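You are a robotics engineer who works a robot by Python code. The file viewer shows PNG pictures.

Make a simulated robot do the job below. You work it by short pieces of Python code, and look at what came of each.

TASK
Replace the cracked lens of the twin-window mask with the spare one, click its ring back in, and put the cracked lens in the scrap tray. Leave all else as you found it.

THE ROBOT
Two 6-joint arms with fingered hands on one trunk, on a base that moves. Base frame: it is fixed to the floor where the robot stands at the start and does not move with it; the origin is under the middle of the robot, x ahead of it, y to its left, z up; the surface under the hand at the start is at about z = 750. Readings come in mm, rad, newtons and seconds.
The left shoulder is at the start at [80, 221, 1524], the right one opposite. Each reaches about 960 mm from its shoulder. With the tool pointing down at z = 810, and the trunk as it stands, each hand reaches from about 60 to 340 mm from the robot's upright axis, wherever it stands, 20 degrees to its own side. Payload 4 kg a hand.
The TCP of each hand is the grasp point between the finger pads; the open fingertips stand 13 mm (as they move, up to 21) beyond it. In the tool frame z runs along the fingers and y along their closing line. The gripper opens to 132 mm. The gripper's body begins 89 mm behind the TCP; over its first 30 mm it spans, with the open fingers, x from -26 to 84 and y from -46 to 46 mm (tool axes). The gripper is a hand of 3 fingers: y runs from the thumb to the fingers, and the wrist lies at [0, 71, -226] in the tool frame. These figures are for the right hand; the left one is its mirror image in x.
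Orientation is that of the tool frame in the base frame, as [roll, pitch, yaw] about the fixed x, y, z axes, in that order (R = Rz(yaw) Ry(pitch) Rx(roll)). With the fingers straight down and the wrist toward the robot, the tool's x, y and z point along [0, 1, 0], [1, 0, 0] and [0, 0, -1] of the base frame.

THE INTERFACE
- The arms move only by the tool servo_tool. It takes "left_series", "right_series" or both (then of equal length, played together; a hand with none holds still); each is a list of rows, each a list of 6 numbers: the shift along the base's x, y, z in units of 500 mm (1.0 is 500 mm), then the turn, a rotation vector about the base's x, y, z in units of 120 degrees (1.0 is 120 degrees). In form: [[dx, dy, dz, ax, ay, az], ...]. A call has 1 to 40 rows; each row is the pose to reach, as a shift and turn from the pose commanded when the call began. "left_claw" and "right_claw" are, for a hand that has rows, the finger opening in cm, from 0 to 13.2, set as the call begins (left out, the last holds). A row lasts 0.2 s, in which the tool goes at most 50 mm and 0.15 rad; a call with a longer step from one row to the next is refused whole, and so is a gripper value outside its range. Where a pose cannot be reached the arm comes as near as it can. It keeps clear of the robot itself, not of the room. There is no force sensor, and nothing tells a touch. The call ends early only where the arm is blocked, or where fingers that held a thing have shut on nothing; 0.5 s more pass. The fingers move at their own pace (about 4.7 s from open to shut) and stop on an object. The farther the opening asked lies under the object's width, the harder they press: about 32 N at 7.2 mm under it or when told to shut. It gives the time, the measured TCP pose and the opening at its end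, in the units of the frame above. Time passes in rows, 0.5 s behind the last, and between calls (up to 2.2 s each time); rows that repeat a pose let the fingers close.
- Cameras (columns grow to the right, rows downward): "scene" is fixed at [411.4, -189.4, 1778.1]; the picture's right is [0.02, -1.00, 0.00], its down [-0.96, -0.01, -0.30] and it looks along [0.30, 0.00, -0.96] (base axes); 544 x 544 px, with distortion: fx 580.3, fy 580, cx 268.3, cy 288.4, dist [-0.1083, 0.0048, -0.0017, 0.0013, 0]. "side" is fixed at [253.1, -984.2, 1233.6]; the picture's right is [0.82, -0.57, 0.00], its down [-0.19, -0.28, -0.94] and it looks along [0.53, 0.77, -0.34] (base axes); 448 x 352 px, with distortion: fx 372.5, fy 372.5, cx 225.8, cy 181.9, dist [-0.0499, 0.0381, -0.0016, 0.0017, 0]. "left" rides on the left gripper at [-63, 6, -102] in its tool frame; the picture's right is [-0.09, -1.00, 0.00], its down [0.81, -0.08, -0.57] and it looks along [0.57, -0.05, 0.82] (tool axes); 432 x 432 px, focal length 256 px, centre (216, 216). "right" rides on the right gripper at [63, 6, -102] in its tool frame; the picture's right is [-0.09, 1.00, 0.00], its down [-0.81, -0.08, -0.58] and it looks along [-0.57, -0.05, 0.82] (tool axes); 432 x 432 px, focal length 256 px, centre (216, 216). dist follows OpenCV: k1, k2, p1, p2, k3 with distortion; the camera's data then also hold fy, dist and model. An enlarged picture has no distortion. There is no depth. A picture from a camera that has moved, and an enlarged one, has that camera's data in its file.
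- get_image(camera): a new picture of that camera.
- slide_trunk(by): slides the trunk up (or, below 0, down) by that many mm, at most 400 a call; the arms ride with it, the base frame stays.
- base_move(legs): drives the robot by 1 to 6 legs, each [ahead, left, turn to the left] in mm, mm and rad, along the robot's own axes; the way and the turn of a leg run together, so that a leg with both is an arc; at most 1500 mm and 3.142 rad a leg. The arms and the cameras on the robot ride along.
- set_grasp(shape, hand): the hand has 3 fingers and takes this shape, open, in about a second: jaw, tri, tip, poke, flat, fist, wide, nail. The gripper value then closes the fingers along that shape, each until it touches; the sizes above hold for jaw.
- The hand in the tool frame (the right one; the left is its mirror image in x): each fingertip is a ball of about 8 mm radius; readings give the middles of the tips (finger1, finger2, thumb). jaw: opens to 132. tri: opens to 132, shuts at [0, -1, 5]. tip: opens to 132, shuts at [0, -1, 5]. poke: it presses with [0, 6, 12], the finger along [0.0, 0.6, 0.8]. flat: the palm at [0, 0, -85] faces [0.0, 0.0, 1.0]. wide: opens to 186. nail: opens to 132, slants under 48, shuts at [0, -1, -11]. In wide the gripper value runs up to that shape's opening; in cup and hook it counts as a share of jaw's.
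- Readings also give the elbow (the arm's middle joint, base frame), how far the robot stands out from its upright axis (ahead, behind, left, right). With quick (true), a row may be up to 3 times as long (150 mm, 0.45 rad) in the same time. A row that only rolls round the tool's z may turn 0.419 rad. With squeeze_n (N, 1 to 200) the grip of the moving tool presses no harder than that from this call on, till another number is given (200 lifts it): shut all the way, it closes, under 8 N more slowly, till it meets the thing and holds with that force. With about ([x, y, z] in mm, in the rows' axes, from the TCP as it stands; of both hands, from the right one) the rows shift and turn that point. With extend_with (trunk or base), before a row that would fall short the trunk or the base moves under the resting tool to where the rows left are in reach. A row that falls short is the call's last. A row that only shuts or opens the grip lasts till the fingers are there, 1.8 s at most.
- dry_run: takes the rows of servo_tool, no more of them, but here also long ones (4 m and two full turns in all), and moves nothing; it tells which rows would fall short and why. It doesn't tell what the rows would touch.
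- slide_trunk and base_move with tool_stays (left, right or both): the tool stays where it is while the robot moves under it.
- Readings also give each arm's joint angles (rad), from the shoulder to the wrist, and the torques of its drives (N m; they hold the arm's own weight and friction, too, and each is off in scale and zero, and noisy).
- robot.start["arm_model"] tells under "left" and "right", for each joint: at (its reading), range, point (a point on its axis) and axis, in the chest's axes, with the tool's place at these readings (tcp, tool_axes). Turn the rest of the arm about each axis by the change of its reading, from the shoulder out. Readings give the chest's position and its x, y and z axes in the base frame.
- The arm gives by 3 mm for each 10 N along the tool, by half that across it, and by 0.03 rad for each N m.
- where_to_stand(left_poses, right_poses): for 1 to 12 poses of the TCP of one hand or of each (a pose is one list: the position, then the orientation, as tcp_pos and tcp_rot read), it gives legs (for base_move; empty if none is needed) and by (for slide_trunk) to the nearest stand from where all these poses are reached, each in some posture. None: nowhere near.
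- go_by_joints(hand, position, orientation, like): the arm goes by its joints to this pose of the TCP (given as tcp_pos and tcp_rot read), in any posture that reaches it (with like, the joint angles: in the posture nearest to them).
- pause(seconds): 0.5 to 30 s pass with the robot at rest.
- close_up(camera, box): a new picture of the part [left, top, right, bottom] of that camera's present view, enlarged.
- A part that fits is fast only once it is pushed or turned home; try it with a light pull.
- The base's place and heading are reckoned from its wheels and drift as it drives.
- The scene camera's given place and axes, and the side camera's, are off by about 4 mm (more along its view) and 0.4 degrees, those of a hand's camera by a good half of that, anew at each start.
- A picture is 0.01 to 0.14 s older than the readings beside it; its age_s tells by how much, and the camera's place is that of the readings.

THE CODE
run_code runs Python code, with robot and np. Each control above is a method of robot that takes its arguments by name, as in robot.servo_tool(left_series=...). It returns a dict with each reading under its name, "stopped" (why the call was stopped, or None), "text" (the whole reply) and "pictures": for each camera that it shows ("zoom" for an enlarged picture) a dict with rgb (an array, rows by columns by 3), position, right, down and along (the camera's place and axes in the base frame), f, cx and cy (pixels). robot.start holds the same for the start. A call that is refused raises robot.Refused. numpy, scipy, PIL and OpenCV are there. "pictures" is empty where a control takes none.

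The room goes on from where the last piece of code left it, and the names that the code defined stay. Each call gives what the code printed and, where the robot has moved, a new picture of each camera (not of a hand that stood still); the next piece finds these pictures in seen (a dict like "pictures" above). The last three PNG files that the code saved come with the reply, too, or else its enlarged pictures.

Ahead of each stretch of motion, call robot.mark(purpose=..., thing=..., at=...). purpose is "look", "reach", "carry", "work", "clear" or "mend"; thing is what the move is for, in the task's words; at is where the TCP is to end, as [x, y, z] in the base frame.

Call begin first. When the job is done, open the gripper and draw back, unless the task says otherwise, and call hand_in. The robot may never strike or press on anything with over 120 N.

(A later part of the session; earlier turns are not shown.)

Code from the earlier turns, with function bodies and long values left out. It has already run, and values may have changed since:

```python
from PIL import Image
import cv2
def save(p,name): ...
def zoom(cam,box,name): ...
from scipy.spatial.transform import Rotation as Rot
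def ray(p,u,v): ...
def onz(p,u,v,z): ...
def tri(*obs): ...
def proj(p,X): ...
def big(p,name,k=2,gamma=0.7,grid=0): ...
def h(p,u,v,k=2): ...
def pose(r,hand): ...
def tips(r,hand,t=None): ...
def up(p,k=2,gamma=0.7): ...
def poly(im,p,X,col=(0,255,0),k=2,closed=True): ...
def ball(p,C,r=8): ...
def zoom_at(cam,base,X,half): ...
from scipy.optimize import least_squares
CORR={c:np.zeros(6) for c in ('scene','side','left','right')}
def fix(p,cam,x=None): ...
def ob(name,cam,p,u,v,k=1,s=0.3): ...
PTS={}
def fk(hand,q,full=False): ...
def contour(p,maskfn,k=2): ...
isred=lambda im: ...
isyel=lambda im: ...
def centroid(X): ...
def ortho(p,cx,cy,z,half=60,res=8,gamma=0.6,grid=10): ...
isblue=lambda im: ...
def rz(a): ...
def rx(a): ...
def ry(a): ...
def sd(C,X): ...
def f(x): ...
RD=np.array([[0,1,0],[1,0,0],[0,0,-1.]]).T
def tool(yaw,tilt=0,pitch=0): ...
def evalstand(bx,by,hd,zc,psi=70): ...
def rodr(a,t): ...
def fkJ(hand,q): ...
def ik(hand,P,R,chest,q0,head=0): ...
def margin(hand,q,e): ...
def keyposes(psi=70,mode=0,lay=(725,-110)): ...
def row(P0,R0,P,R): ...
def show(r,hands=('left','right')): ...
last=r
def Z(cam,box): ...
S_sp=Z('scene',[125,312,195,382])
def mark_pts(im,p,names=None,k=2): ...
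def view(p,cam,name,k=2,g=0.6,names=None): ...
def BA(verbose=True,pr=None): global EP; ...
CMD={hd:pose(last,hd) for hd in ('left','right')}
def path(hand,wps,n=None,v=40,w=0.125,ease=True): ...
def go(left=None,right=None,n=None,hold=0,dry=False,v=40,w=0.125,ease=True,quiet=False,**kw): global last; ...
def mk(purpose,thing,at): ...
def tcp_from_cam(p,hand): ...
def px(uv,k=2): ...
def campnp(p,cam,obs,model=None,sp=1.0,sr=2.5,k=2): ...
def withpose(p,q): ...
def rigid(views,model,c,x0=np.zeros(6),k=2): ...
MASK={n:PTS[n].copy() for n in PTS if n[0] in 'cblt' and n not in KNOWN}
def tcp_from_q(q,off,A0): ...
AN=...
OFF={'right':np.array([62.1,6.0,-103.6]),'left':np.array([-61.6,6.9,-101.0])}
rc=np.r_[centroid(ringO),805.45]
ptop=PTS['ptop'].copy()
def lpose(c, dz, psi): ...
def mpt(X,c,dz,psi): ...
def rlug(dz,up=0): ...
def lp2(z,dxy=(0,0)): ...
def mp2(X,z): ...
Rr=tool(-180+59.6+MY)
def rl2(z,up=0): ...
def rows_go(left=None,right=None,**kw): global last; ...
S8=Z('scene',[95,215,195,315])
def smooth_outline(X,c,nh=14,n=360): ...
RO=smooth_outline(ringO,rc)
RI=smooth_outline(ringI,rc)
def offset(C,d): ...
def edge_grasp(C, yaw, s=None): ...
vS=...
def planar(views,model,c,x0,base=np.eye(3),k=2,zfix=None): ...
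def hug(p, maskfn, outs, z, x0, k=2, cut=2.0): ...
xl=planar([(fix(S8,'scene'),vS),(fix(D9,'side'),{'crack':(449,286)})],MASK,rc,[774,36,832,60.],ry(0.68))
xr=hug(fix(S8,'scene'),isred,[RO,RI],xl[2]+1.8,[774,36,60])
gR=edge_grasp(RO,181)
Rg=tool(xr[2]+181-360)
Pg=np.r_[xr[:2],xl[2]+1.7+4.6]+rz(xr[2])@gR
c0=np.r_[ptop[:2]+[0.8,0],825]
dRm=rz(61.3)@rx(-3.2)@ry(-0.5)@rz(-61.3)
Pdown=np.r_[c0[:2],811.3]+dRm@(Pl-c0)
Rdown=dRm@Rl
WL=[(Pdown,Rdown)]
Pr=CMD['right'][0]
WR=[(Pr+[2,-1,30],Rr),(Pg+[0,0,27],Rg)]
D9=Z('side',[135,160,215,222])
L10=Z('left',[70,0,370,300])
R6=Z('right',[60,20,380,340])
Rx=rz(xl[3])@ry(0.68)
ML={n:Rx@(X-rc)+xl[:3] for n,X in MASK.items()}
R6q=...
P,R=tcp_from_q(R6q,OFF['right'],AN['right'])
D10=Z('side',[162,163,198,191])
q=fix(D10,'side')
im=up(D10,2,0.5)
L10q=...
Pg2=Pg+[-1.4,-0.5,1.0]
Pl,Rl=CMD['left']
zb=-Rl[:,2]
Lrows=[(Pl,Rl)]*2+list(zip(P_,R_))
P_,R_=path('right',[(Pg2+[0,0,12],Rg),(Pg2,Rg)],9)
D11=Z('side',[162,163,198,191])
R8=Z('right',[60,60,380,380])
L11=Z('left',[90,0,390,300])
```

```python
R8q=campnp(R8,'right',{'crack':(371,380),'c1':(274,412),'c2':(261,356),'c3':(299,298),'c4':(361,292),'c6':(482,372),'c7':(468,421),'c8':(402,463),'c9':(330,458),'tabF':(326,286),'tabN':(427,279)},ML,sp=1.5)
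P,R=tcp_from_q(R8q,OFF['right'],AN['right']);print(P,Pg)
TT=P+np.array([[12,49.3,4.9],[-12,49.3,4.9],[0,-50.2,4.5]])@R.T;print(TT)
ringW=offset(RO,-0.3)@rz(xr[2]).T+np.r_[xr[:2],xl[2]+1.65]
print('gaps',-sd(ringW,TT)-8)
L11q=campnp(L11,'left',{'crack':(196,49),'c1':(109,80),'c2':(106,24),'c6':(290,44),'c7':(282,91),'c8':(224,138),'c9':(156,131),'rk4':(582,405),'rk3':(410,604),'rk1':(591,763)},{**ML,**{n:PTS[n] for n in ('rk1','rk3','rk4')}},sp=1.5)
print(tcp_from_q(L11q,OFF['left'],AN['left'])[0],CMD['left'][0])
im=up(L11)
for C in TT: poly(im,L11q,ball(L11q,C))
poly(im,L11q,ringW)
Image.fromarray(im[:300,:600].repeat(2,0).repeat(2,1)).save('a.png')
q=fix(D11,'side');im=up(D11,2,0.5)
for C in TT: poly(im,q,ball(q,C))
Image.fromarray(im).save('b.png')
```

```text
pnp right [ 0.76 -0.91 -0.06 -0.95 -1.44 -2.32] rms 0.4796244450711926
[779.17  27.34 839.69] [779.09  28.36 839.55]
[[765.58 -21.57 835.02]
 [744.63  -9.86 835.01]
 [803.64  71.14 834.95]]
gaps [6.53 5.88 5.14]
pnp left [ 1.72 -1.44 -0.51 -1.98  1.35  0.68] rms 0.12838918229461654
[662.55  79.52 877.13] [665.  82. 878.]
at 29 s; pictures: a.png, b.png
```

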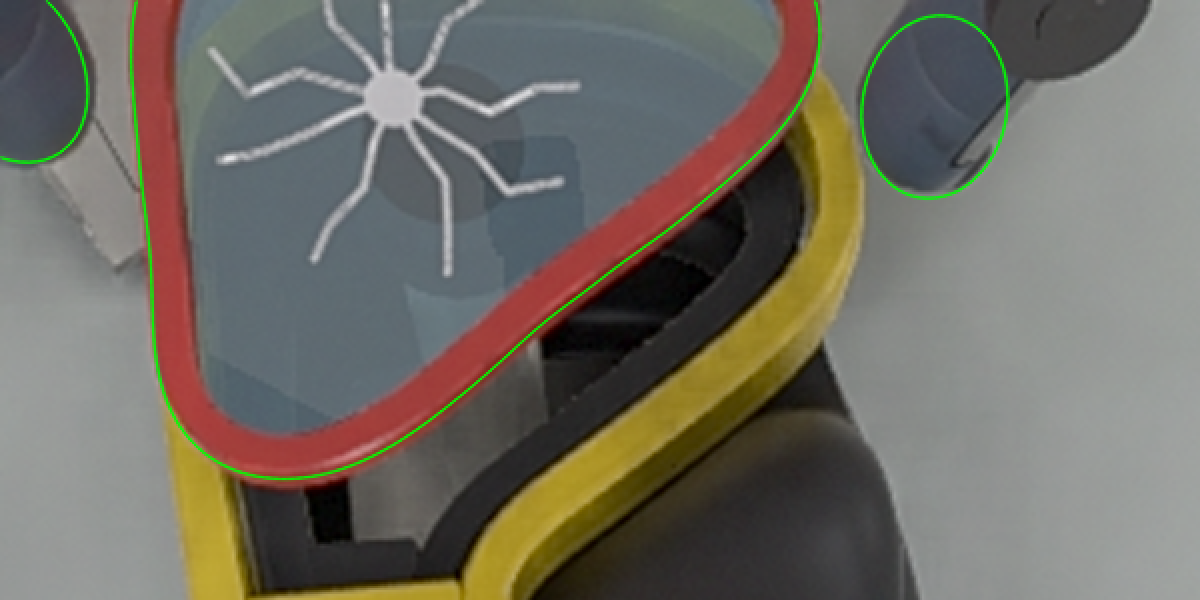

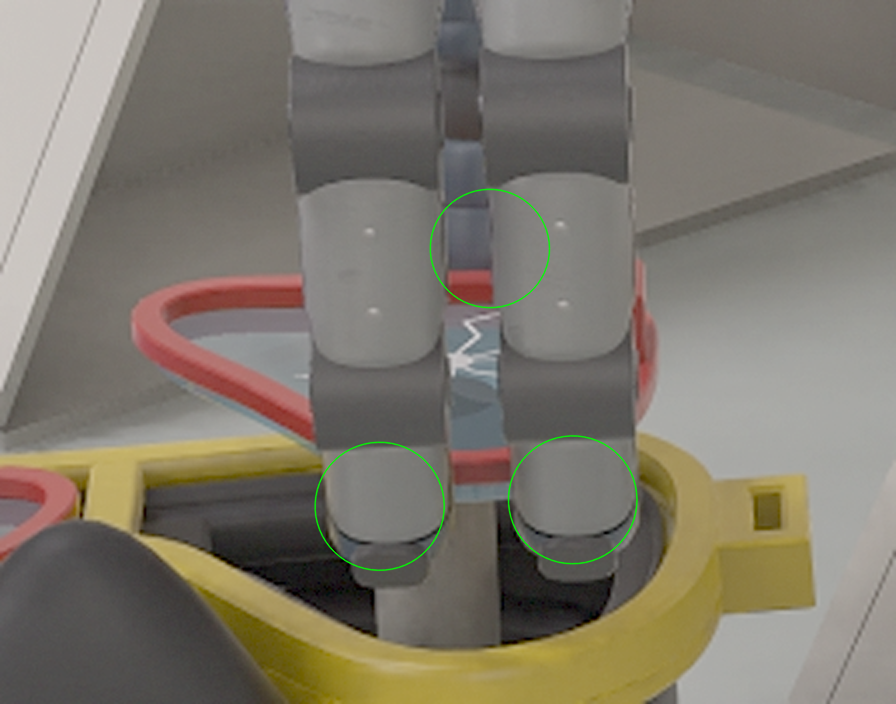

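```python
Pg3=Pg2+[-0.6,1.0,-0.2]
mk('reach','ring of the cracked lens',Pg3)
go(right=[(Pg3,Rg)],n=1,right_claw=6.4,squeeze_n=7)
D11=Z('side',[162,163,198,191]);R8=Z('right',[60,60,380,380]);L11=Z('left',[70,0,290,220])
big(R8,'a.png',2,0.7);big(D11,'b.png',2,0.5);big(L11,'c.png',2,0.6)
```

```text
stopped: None t 29.3 chest [232.7, -113.9, 1523.8] base [230.4, -112.3, 0.008]
right [776.4, 28.3, 838.9] [3.135, -0.003, -0.509] w 68.8 tips [[11.4, 43.1, 5.4], [-11.9, 43.4, 4.7], [-0.3, -42.9, 4.0]] 
   q [-0.609, 0.513, 0.0, 0.717, 0.475, -0.642, 2.398] tau [-1.1, 17.6, 0.35, 7.45, 0.22, 0.47, 0.1]
right meas-cmd [-0.69 -0.56 -1.45] [-0.41  0.04  0.31]
at 29 s; pictures: scene, right, side, a.png, b.png, c.png
```

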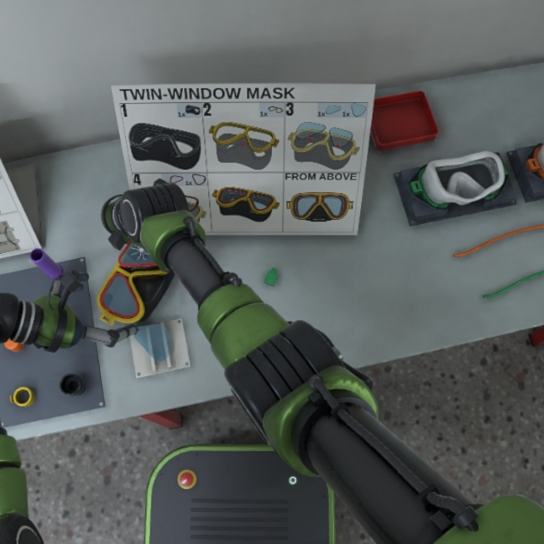

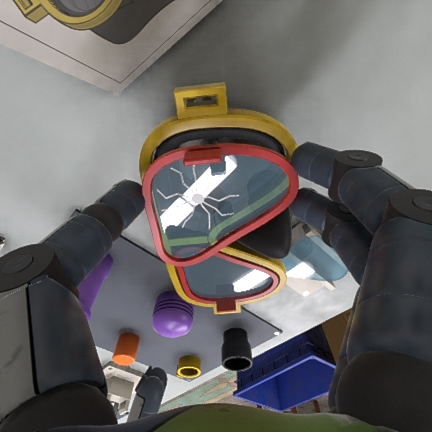

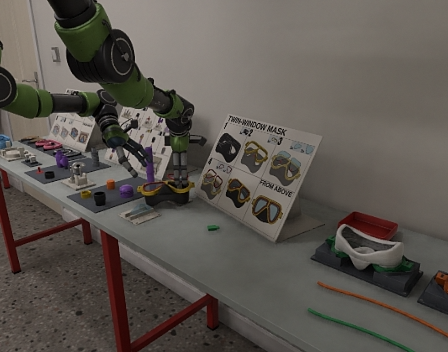

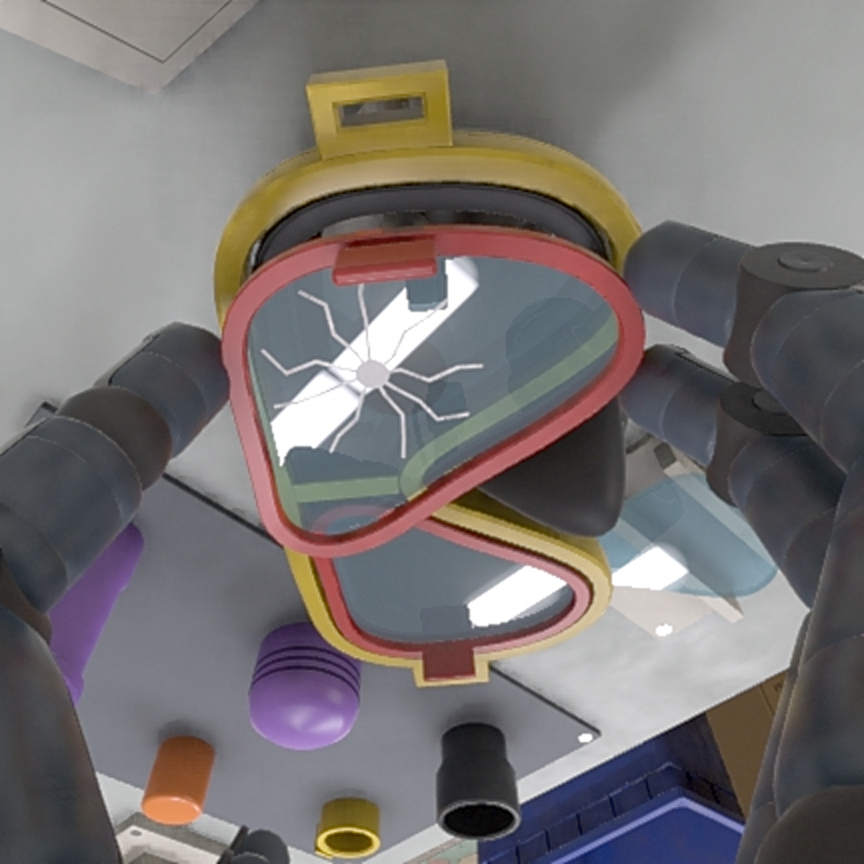

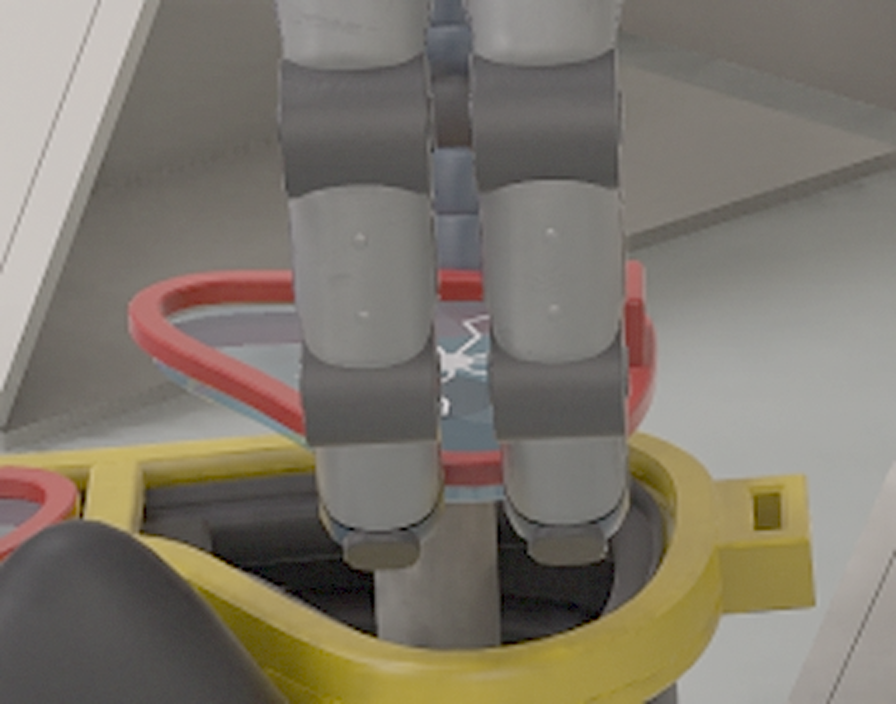

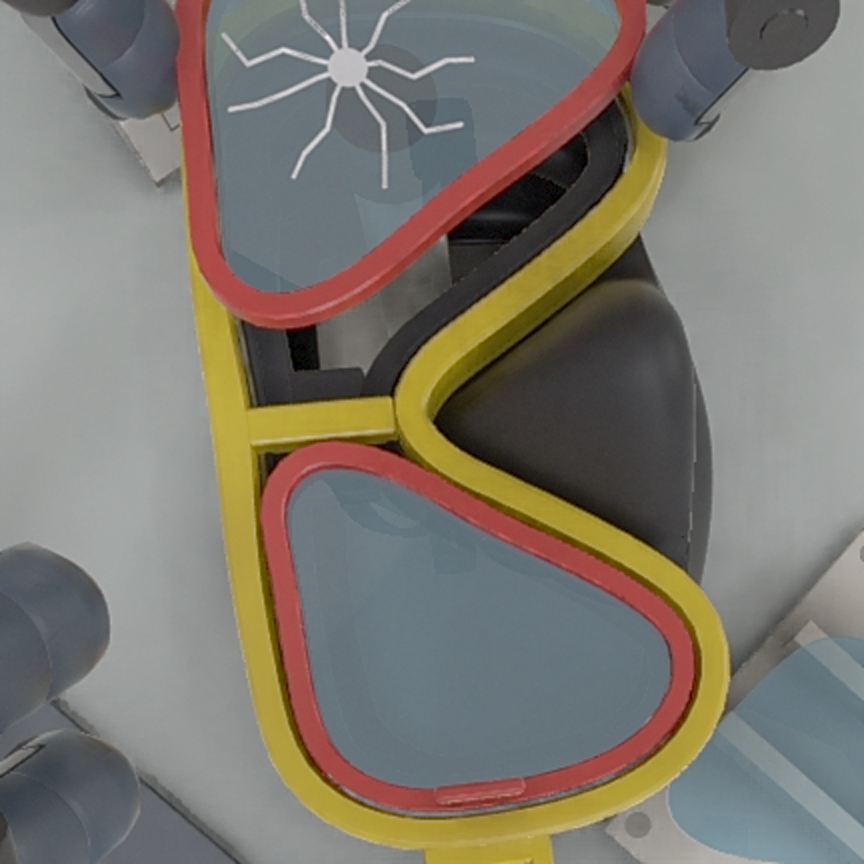

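```python
LO=offset(RO,-2.4)
blue2=lambda im:(lambda g:(g[...,2]-g[...,0]>22))(cv2.GaussianBlur(im,(0,0),1.5))
xs=hug(fix(S_sp,'scene'),blue2,[LO],766.8,[632,18,9.7])
im=up(S_sp);poly(im,fix(S_sp,'scene'),LO@rz(xs[2]).T+np.r_[xs[:2],766.8])
for y in (-40,-45,-50,-55): g=edge_grasp(LO,y);print(y,g)
YS=-48
gS=edge_grasp(LO,YS);Rs=tool(xs[2]+YS);Ps=np.r_[xs[:2],766.7+4.6]+rz(xs[2])@gS;print(Ps)
for C in Ps+np.array([[12,44,4.7],[-12,44,4.7],[0,-45,4.3]])@Rs.T: poly(im,fix(S_sp,'scene'),ball(fix(S_sp,'scene'),C));print(C)
Image.fromarray(im).save('a.png')
WR=[(Pg3+[0,0,18],Rg),(np.array([765,-30,872.]),tool(-115)),(np.array([670,-230,865.]),tool(-95))]
WL=[(np.array([630,85,885.]),tool(35,-26,-4)),(np.array([615,55,865.]),tool(-5,-10,-10)),(Ps+[-4,0,45],rz(xs[2]+YS)@ry(-4)@RD)]
PP=go(WL,WR,dry=True)
def wristpts(P,R,hand):
    s=1 if hand=='right' else -1
    return P+np.array([[0,0,-40],[0,0,-110],[0,35,-180],[0,71,-226],[s*70,0,-105],[0,55,-40],[0,-55,-40]])@R.T
RAD=np.array([35,48,45,60,22,25,20])
def handgap(PP):
    n=max(len(v[0]) for v in PP.values());out=[]
    for i in range(n):
        a,b=[wristpts(*((PP[hd][0][i],PP[hd][1][i]) if hd in PP else CMD[hd]),hd) for hd in ('left','right')]
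        out.append((np.linalg.norm(a[:,None]-b[None],axis=2)-RAD[:,None]-RAD[None]).min())
    print('hand gap',np.array(out).round(0))
handgap(PP)
print(robot.dry_run(left_series=[row(*CMD['left'],*w) for w in WL+[(Ps,Rs)]])['text'])
```

```text
hug [631.74  17.96   9.87] n 407 med 0.19
s 0.9 fingers [37.5 37.4] thumb -31.5 width 53.0 slopes [-25.85  24.21  18.35]
-40 [ 3.24 -1.55  0.  ]
s 2.0 fingers [37.4 37.4] thumb -30.6 width 52.0 slopes [-26.5   22.54  11.46]
-45 [ 4.17 -1.34  0.  ]
s 2.9 fingers [37.3 37.3] thumb -30.3 width 51.5 slopes [-26.74  22.45   6.8 ]
-50 [ 4.8  -1.21  0.  ]
s 3.8 fingers [37.1 37.1] thumb -30.3 width 51.4 slopes [-24.84  21.38   1.41]
-55 [ 5.35 -1.02  0.  ]
s 2.5 fingers [37.4 37.3] thumb -30.4 width 51.7 slopes [-26.37  21.93   8.36]
[636.42  17.46 771.3 ]
[678.44  -0.27 766.6 ]
[663.62 -19.15 766.6 ]
[601.03  45.25 767.  ]
left 17 margins [ 0.18  0.14  0.09  0.03 -0.01 -0.04 -0.05 -0.06 -0.06 -0.06 -0.06 -0.05 -0.03 -0.    0.02  0.04  0.05] q [-0.34  0.06  0.    1.3  -0.21 -1.96 -0.36]
right 17 margins [0.29 0.36 0.42 0.54 0.65 0.71 0.77 0.83 0.88 0.87 0.82 0.76 0.71 0.66 0.63 0.6  0.59] q [-0.08 -0.06  0.    1.57  0.7  -1.41  1.67]
left hand would fall short: row 6, 7, 8, 9, 10, 11, 12, 13 (row 6: joint 5 at its end (1 is at the shoulder); short by 5.0 mm and 0.122 rad; the last pose is in reach with the trunk moved by 50.0 mm; with extend_with the robot looks for a place from which the rows are in reach)
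left fingertips at the last pose, as now bent (base frame): [[671.0, -29.0, 815.0], [686.0, -11.0, 815.0], [584.0, 56.0, 807.0]]
right fingertips at the last pose, as now bent (base frame): [[679.0, -273.0, 860.0], [655.0, -272.0, 860.0], [674.0, -187.0, 861.0]]
hand gap [ 67.  71.  78.  86.  94. 101. 107. 112. 114. 113. 112. 111. 112. 115. 118. 118. 117.]
left hand would fall short: row 2, 3, 4 (row 2: joint 5 at its end (1 is at the shoulder); short by 27.0 mm and 0.541 rad; the last pose is in reach with the trunk moved by 50.0 mm; with extend_with the robot looks for a place from which the rows are in reach)
left fingertips at the last pose, as now bent (base frame): [[675.0, -29.0, 766.0], [690.0, -11.0, 766.0], [587.0, 56.0, 767.0]]
at 29 s; pictures: scene, side, a.png
```

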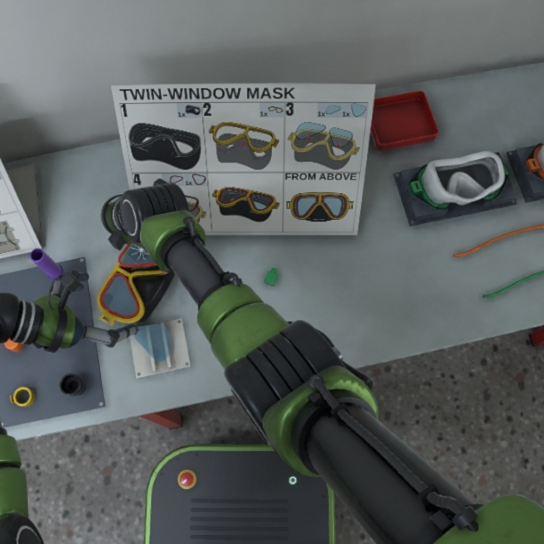

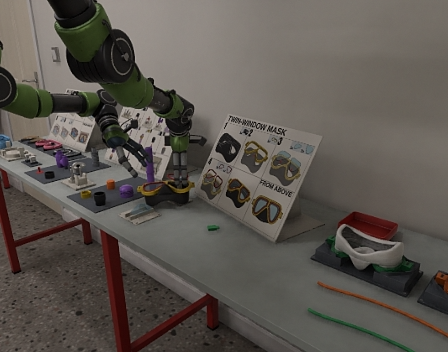

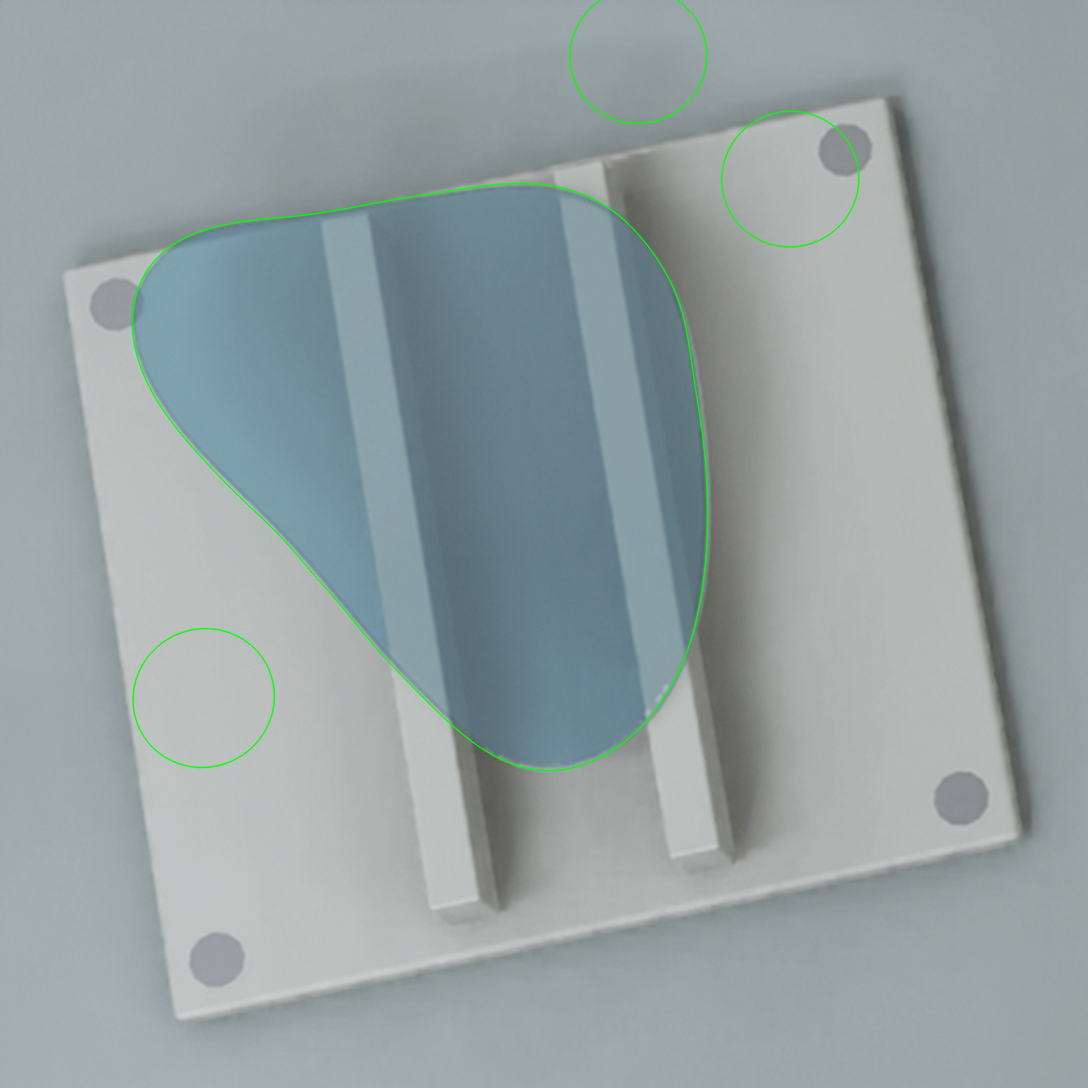

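```python
YS=-61
gS=edge_grasp(LO,YS);Rs=tool(xs[2]+YS);Ps=np.r_[xs[:2],766.9+4.6]+rz(xs[2])@gS+5*Rs[:,1];print(Ps)
q=fix(S_sp,'scene');im=up(S_sp);poly(im,q,LO@rz(xs[2]).T+np.r_[xs[:2],766.8]+5*Rs[:,1])
for C in Ps+np.array([[12,33.3,4.7],[-12,33.3,4.7],[0,-34.3,4.3]])@Rs.T: poly(im,q,ball(q,C))
for C in Ps+np.array([[12,44.5,4.7],[-12,44.5,4.7],[0,-45.5,4.3]])@Rs.T: poly(im,q,ball(q,C),(255,255,0))
Image.fromarray(im).save('a.png')
WL=[(np.array([635,85,880.]),tool(35,-26,-8)),(np.array([622,55,860.]),tool(-5,-10,-17)),(Ps+[-4,0,42],rz(xs[2]+YS)@ry(-4)@RD)]
PP=go(WL,WR,dry=True);handgap(PP)
go(WL+[(Ps,Rs)],dry=True);
```

```text
s 4.7 fingers [36.7 36.7] thumb -31.0 width 51.7 slopes [-23.52  21.54  -8.88]
[640.64  14.4  771.5 ]
left 19 margins [0.18 0.16 0.14 0.11 0.08 0.06 0.06 0.06 0.07 0.08 0.06 0.05 0.04 0.05 0.06 0.07 0.09 0.1  0.11] q [-0.37  0.07  0.    1.29 -0.32 -1.9  -0.55]
right 19 margins [0.29 0.35 0.4  0.49 0.59 0.67 0.73 0.78 0.83 0.87 0.87 0.83 0.78 0.74 0.69 0.65 0.62 0.6  0.59] q [-0.08 -0.06  0.    1.57  0.7  -1.41  1.67]
every row is in reach
left fingertips at the last pose, as now bent (base frame): [[664.0, -40.0, 812.0], [683.0, -25.0, 812.0], [598.0, 62.0, 805.0]]
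right fingertips at the last pose, as now bent (base frame): [[679.0, -273.0, 860.0], [655.0, -272.0, 860.0], [674.0, -187.0, 861.0]]
hand gap [ 67.  70.  75.  82.  89.  97. 103. 108. 104. 102.  99.  98.  97.  98. 101. 104. 107. 106. 105.]
left 21 margins [0.18 0.17 0.14 0.11 0.09 0.07 0.06 0.06 0.06 0.07 0.07 0.05 0.04 0.03 0.03 0.05 0.07 0.11 0.15 0.19 0.21] q [-0.38  0.18  0.    1.   -0.33 -1.8  -0.49]
left hand would fall short: row 16, 17, 18, 19, 20, 21 (row 16: the arm would meet the other arm; short by 6.0 mm and 0.07 rad; another posture of the arm reaches the last pose; with extend_with the robot looks for a place from which the rows are in reach)
left fingertips at the last pose, as now bent (base frame): [[668.0, -40.0, 766.0], [687.0, -25.0, 766.0], [601.0, 63.0, 767.0]]
at 29 s; pictures: scene, side, a.png
```

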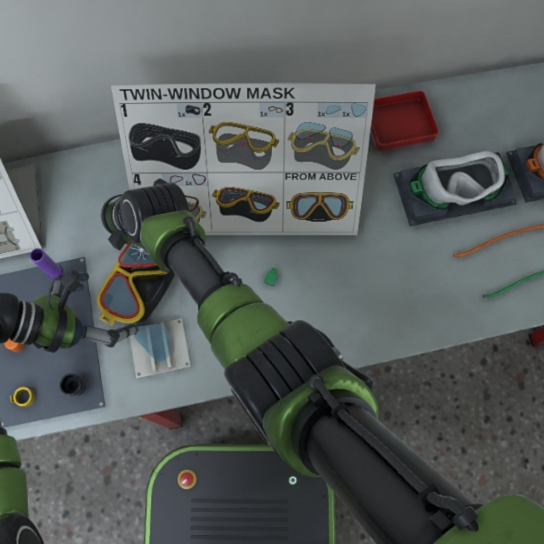

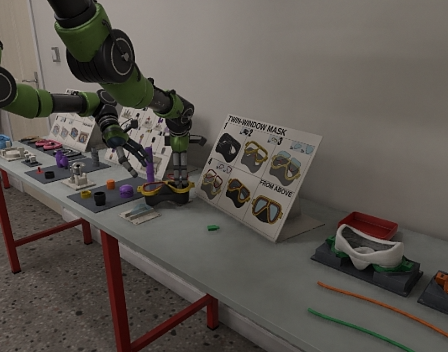

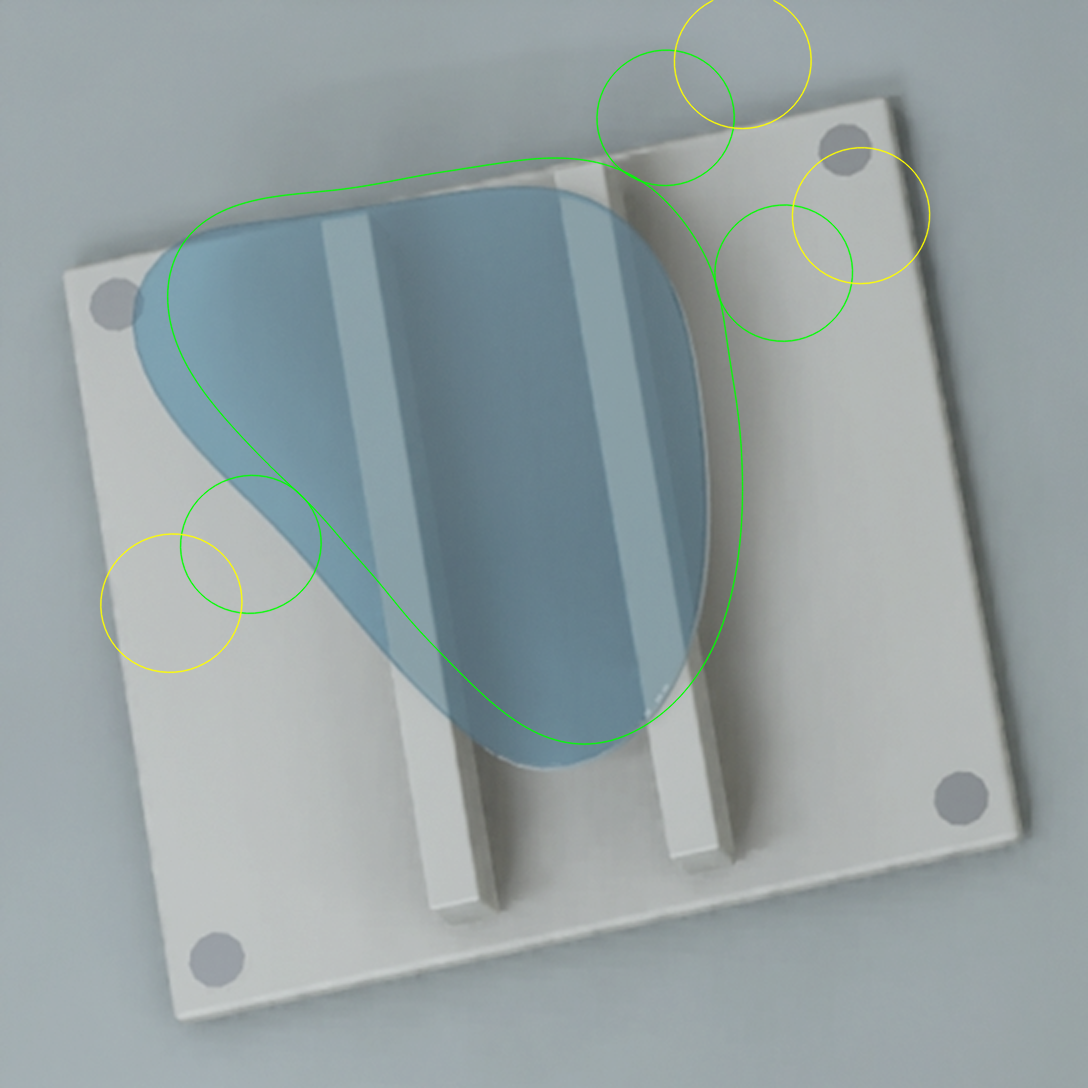

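```python
mk('reach','spare lens',WL[-1][0])
go(WL,WR,left_claw=7.5)
R9=Z('right',[60,60,380,380]);L12=Z('left',[60,30,360,330]);D12=Z('side',[110,160,200,230])
big(R9,'a.png',2,0.7);view(L12,'left','b.png');big(D12,'c.png',2,0.5)
```

```text
stopped: None t 34.6 chest [233.5, -115.7, 1525.0] base [230.4, -112.3, 0.008]
left [636.1, 14.0, 813.1] [3.07, 0.004, 0.671] w 75.0 tips [[-12.1, 46.1, 5.4], [11.7, 44.8, 5.0], [-0.3, -45.9, 4.0]] 
   q [-0.36, 0.052, 0.0, 1.311, -0.325, -1.901, -0.567] tau [-2.05, 8.53, 0.98, 5.84, -0.44, -0.5, 0.0]
right [669.5, -229.6, 865.8] [3.141, -0.005, -0.089] w 65.0 tips [[11.4, 42.4, 4.4], [-12.2, 42.8, 4.9], [0.7, -39.7, 4.2]] 
   q [-0.101, -0.068, 0.0, 1.583, 0.691, -1.398, 1.681] tau [-1.68, 7.76, 0.77, 7.75, 0.52, 0.2, 0.15]
left meas-cmd [-0.54 -0.4  -0.4 ] [-0.22  0.12 -0.42]
right meas-cmd [-0.5  0.4  0.8] [-0.06 -0.28 -0.1 ]
at 35 s; pictures: scene, right, left, side, a.png, b.png, c.png
```

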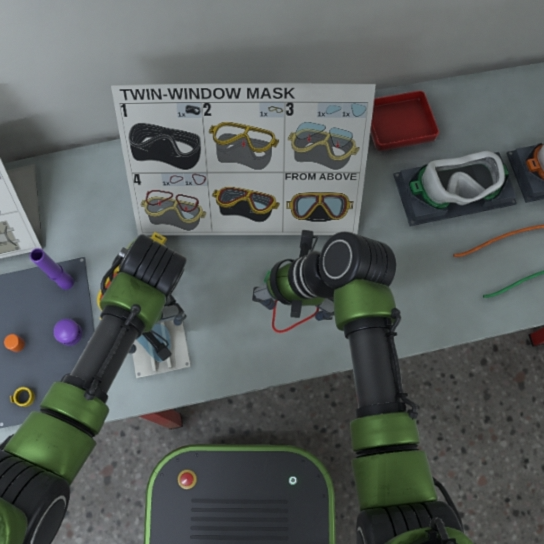

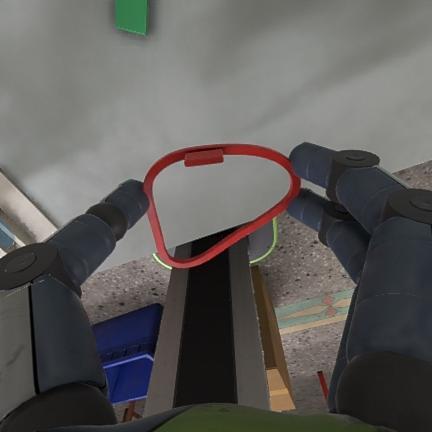

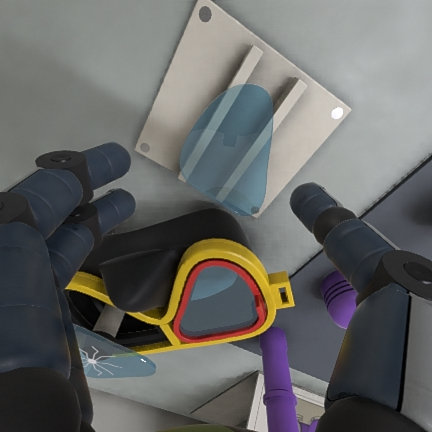

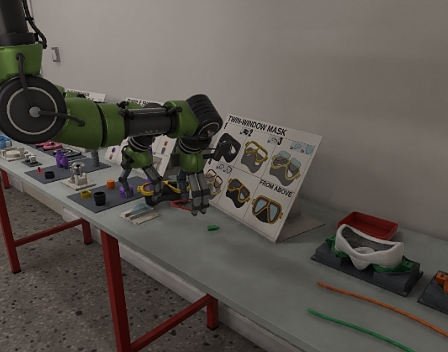

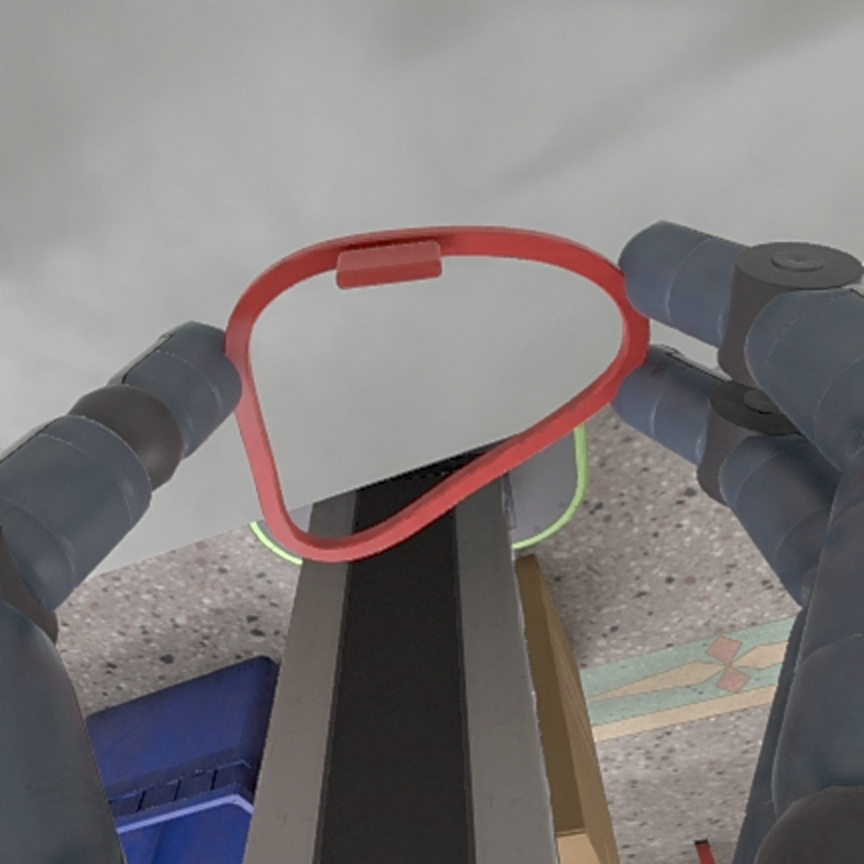

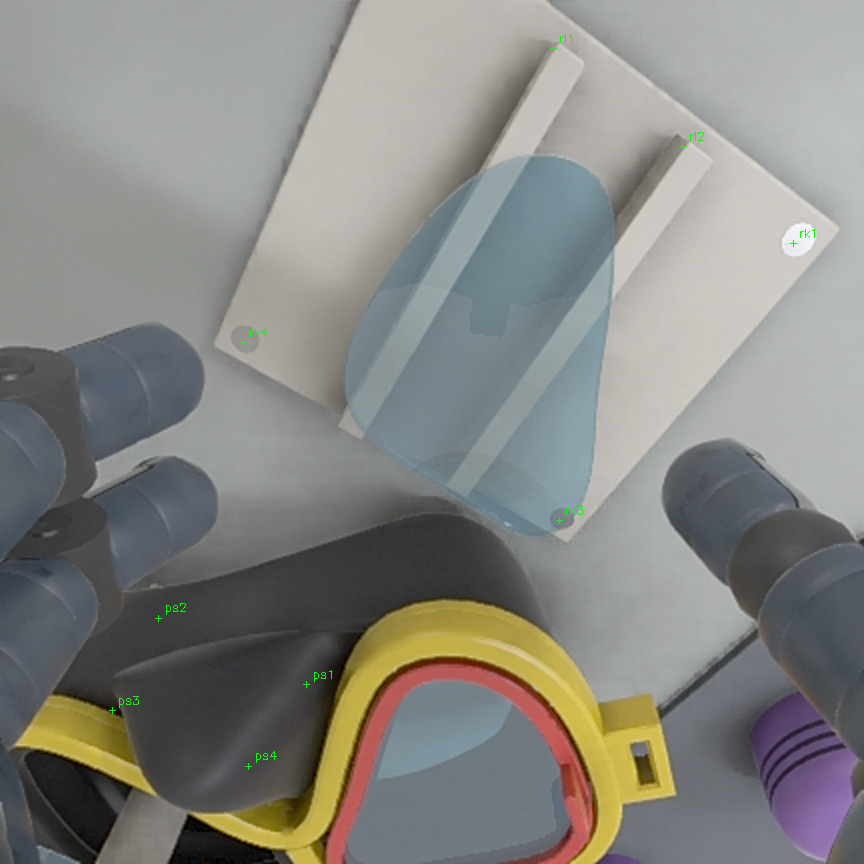

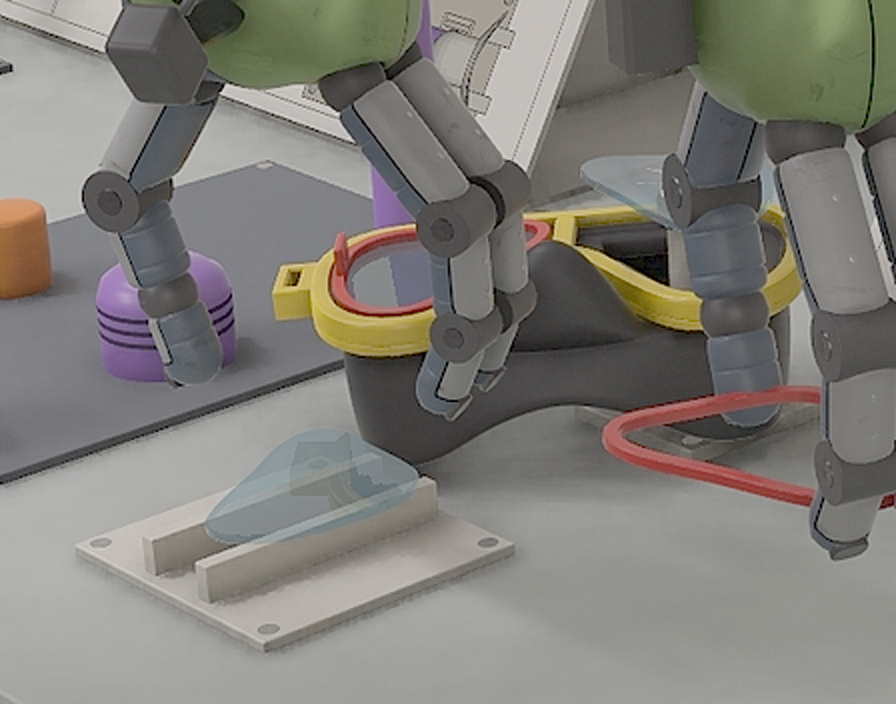

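```python
from scipy.ndimage import map_coordinates
RM=offset(RO,-2.15)[::3]
def ringfit(views,R,t,it=6,span=6.0,prior=None,draw=None):
    R=R.copy();t=np.array(t,float)
    tabm=~((RM[:,1]<-20)&(np.abs(RM[:,0])<14))
    for k in range(it):
        data=[]
        for q in views:
            im=q['rgb'].astype(float);red=np.clip((im[...,0]/(im[...,1]+8)-1.25)/0.5,0,1)
            X=RM@R.T+t;U=proj(q,X);T=np.roll(U,-1,0)-np.roll(U,1,0);T/=np.linalg.norm(T,axis=1)[:,None];N=np.c_[T[:,1],-T[:,0]]
            sc=q['f']/((X-q['position'])@q['along'])
            No=(offset(RM,1)-RM)@R.T
            wexp=3.8*np.abs(((proj(q,X+No)-U)*N).sum(1))+3.3*np.abs(((proj(q,X+R[:,2])-U)*N).sum(1))
            ii=[];dd=[]
            for i in np.where(tabm)[0]:
                s=np.arange(-1,1.001,0.01)*(span+3)*sc[i];v=map_coordinates(red,[U[i,1]+s*N[i,1],U[i,0]+s*N[i,0]],order=1,cval=1)>0.5
                if v[0] or v[-1] or not v.any(): continue
                a,b=s[v][0],s[v][-1]
                if abs((b-a)/wexp[i]-1)>0.25: continue
                ii.append(i);dd.append(U[i]@N[i]+(a+b)/2)
            data.append((q,np.array(ii,int),np.array(dd),N,sc))
        def f(x):
            X=RM@(Rot.from_rotvec(np.radians(x[3:])).as_matrix()@R).T+t+x[:3]
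            r=[((proj(q,X[ii])*N[ii]).sum(1)-dd)/sc[ii] for q,ii,dd,N,sc in data if len(ii)]
            return np.r_[np.concatenate(r),0.02*x]
        s=least_squares(f,np.zeros(6),loss='soft_l1',f_scale=0.2);t+=s.x[:3];R=Rot.from_rotvec(np.radians(s.x[3:])).as_matrix()@R
    print('ringfit n',[len(d[1]) for d in data],'rms',np.sqrt((s.fun**2).mean()).round(3),t,Rot.from_matrix(R).as_euler('xyz',degrees=True))
    if draw:
        q=views[0];im=up(q);poly(im,q,RM@R.T+t);Image.fromarray(im).save(draw)
    return R,t
def toolcam(p,hand):
    q=dict(p);q['position']=OFF[hand];A=AN[hand]@Rot.from_rotvec(CORR[hand][3:]*1e-3).as_matrix();q['right'],q['down'],q['along']=A.T;return q
R0_=Rg.T@rz(xr[2]);t0_=Rg.T@(np.r_[xr[:2],834.9]-Pg);print(t0_)
Ra,ta=ringfit([toolcam(R8,'right')],R0_,t0_)
Rb,tb=ringfit([toolcam(R9,'right')],R0_,t0_,draw='a.png')
for R_,t_ in ((Ra,ta),(Rb,tb)): print('brow',R_@[31.8,-8,0]+t_,'lobe',R_@[-42.7,-8,0]+t_)
L12q=campnp(L12,'left',{'rk4':(245,338),'rk3':(562,518),'rk1':(798,239),'rl1':(558,45),'rl2':(687,142)},sp=1.5)
P,R=tcp_from_q(L12q,OFF['left'],AN['left']);print(P,CMD['left'][0],Rot.from_matrix(R@CMD['left'][1].T).as_rotvec(degrees=True))
TT=P+np.array([[12,45.3,4.9],[-12,45.3,4.9],[0,-46,4.3]])@R.T
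im=up(L12)
for C in TT: poly(im,L12q,ball(L12q,C))
poly(im,L12q,LO@rz(xs[2]).T+np.r_[xs[:2],766.8])
Image.fromarray(im).save('b.png')
D13=Z('side',[120,185,165,220]);q=fix(D13,'side');im=up(D13,2,0.5)
for C in TT: poly(im,q,ball(q,C))
for z in (765.2,768.2): poly(im,q,LO@rz(xs[2]).T+np.r_[xs[:2],z])
Image.fromarray(im).save('c.png')
```

```text
[-8.   -4.25  4.65]
ringfit n [86] rms 0.151 [-7.1  -3.52  4.04] [-178.02   -0.62  -89.27]
ringfit n [84] rms 0.108 [-7.17 -2.68  3.44] [-178.4     1.47  -89.83]
brow [  1.3  -35.21   4.66] lobe [ 0.35 39.28  3.85]
brow [  0.92 -34.45   2.85] lobe [ 0.7  40.02  4.77]
pnp left [-0.55  0.49  0.32 -0.79 -0.77 -1.23] rms 0.155048758689113
[636.02  15.73 813.  ] [636.64  14.4  813.5 ] [-0.11  0.1  -0.27]
at 35 s; pictures: a.png, b.png, c.png
```

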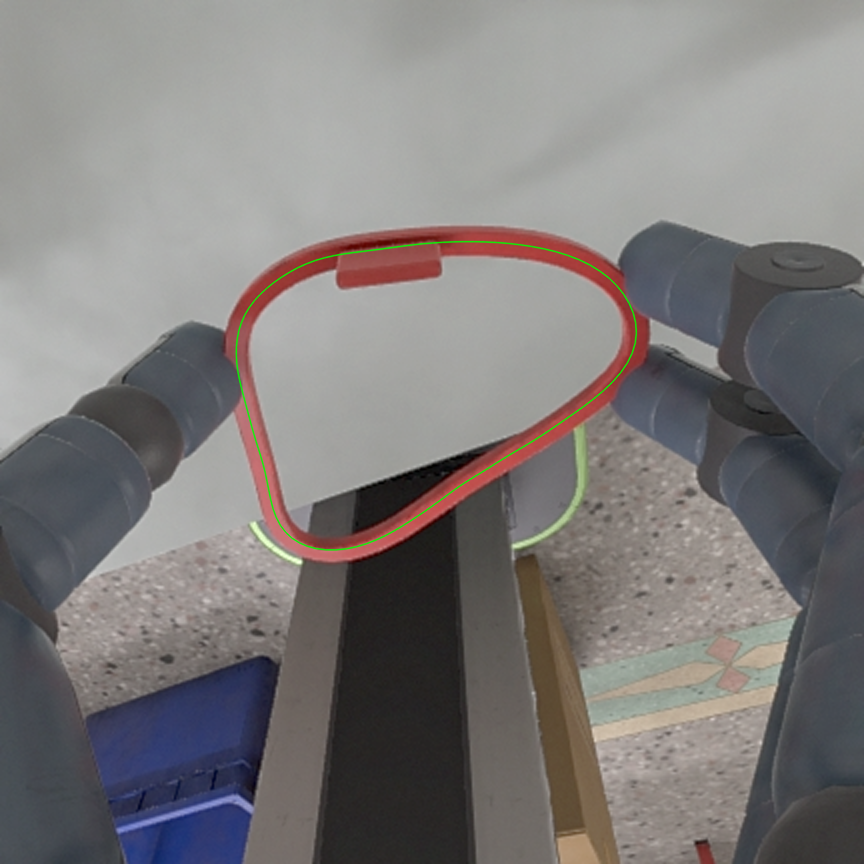

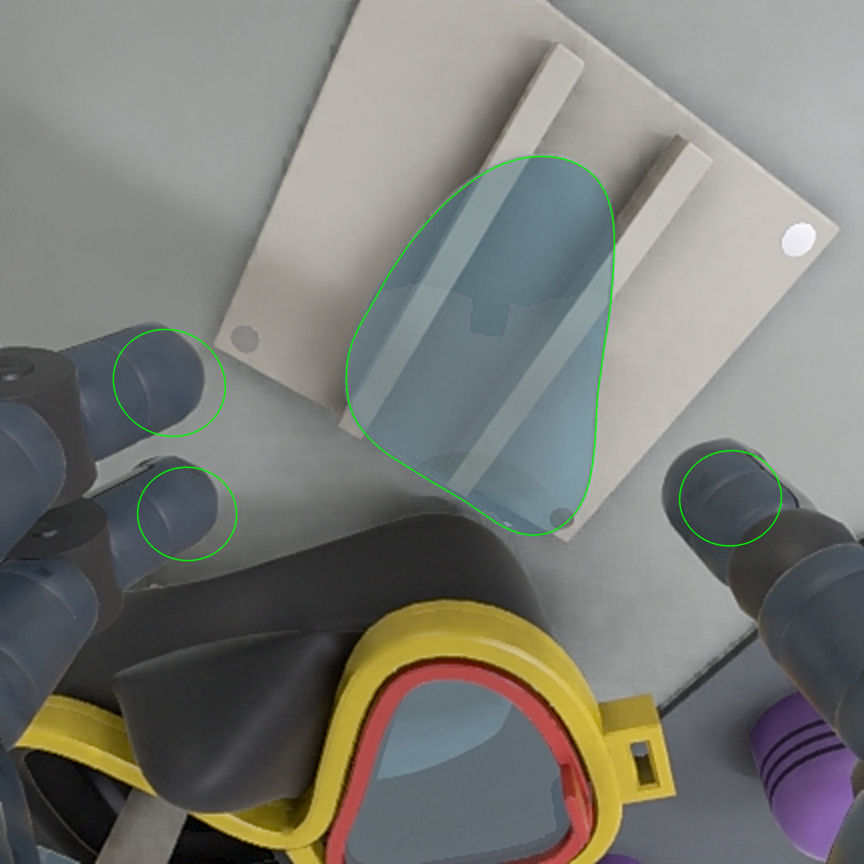

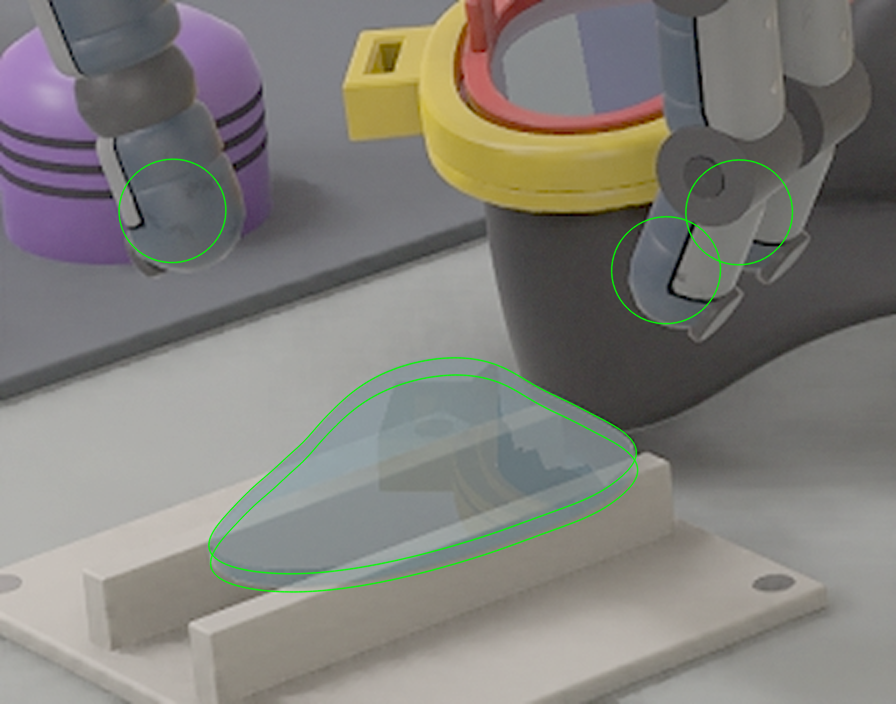

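```python
OFF['left']=np.array([-61.4,4.6,-101.0])
Ps2=Ps+[-0.4,0.1,0.2]
mk('reach','spare lens',Ps2)
go([(Ps2+[0,0,14],Rs),(Ps2,Rs)],n=6)
L13=Z('left',[60,30,360,330]);D13=Z('side',[120,190,165,225])
P,R=pose(last,'left');TT=P+np.array([[12,45.3,4.9],[-12,45.3,4.9],[0,-46,4.3]])@R.T;print(TT)
q=fix(D13,'side');im=up(D13,2,0.5)
for C in TT: poly(im,q,ball(q,C))
Image.fromarray(im).save('b.png');view(L13,'left','a.png')
```

```text
stopped: None t 36.5 chest [233.7, -115.8, 1525.0] base [230.4, -112.3, 0.008]
left [639.8, 13.1, 771.5] [3.137, 0.003, 0.671] w 75.0 tips [[-12.1, 46.1, 5.4], [11.7, 44.8, 5.0], [-0.3, -45.9, 4.0]] 
   q [-0.377, 0.164, 0.0, 1.025, -0.335, -1.799, -0.501] tau [-2.02, 10.56, 0.98, 5.92, -0.54, -0.58, 0.08]
left meas-cmd [-0.44 -1.4  -0.2 ] [-0.31 -0.03 -0.42]
[[677.37 -14.94 766.77]
 [658.57 -29.87 766.84]
 [611.2   49.1  766.99]]
at 36 s; pictures: scene, left, side, b.png, a.png
```

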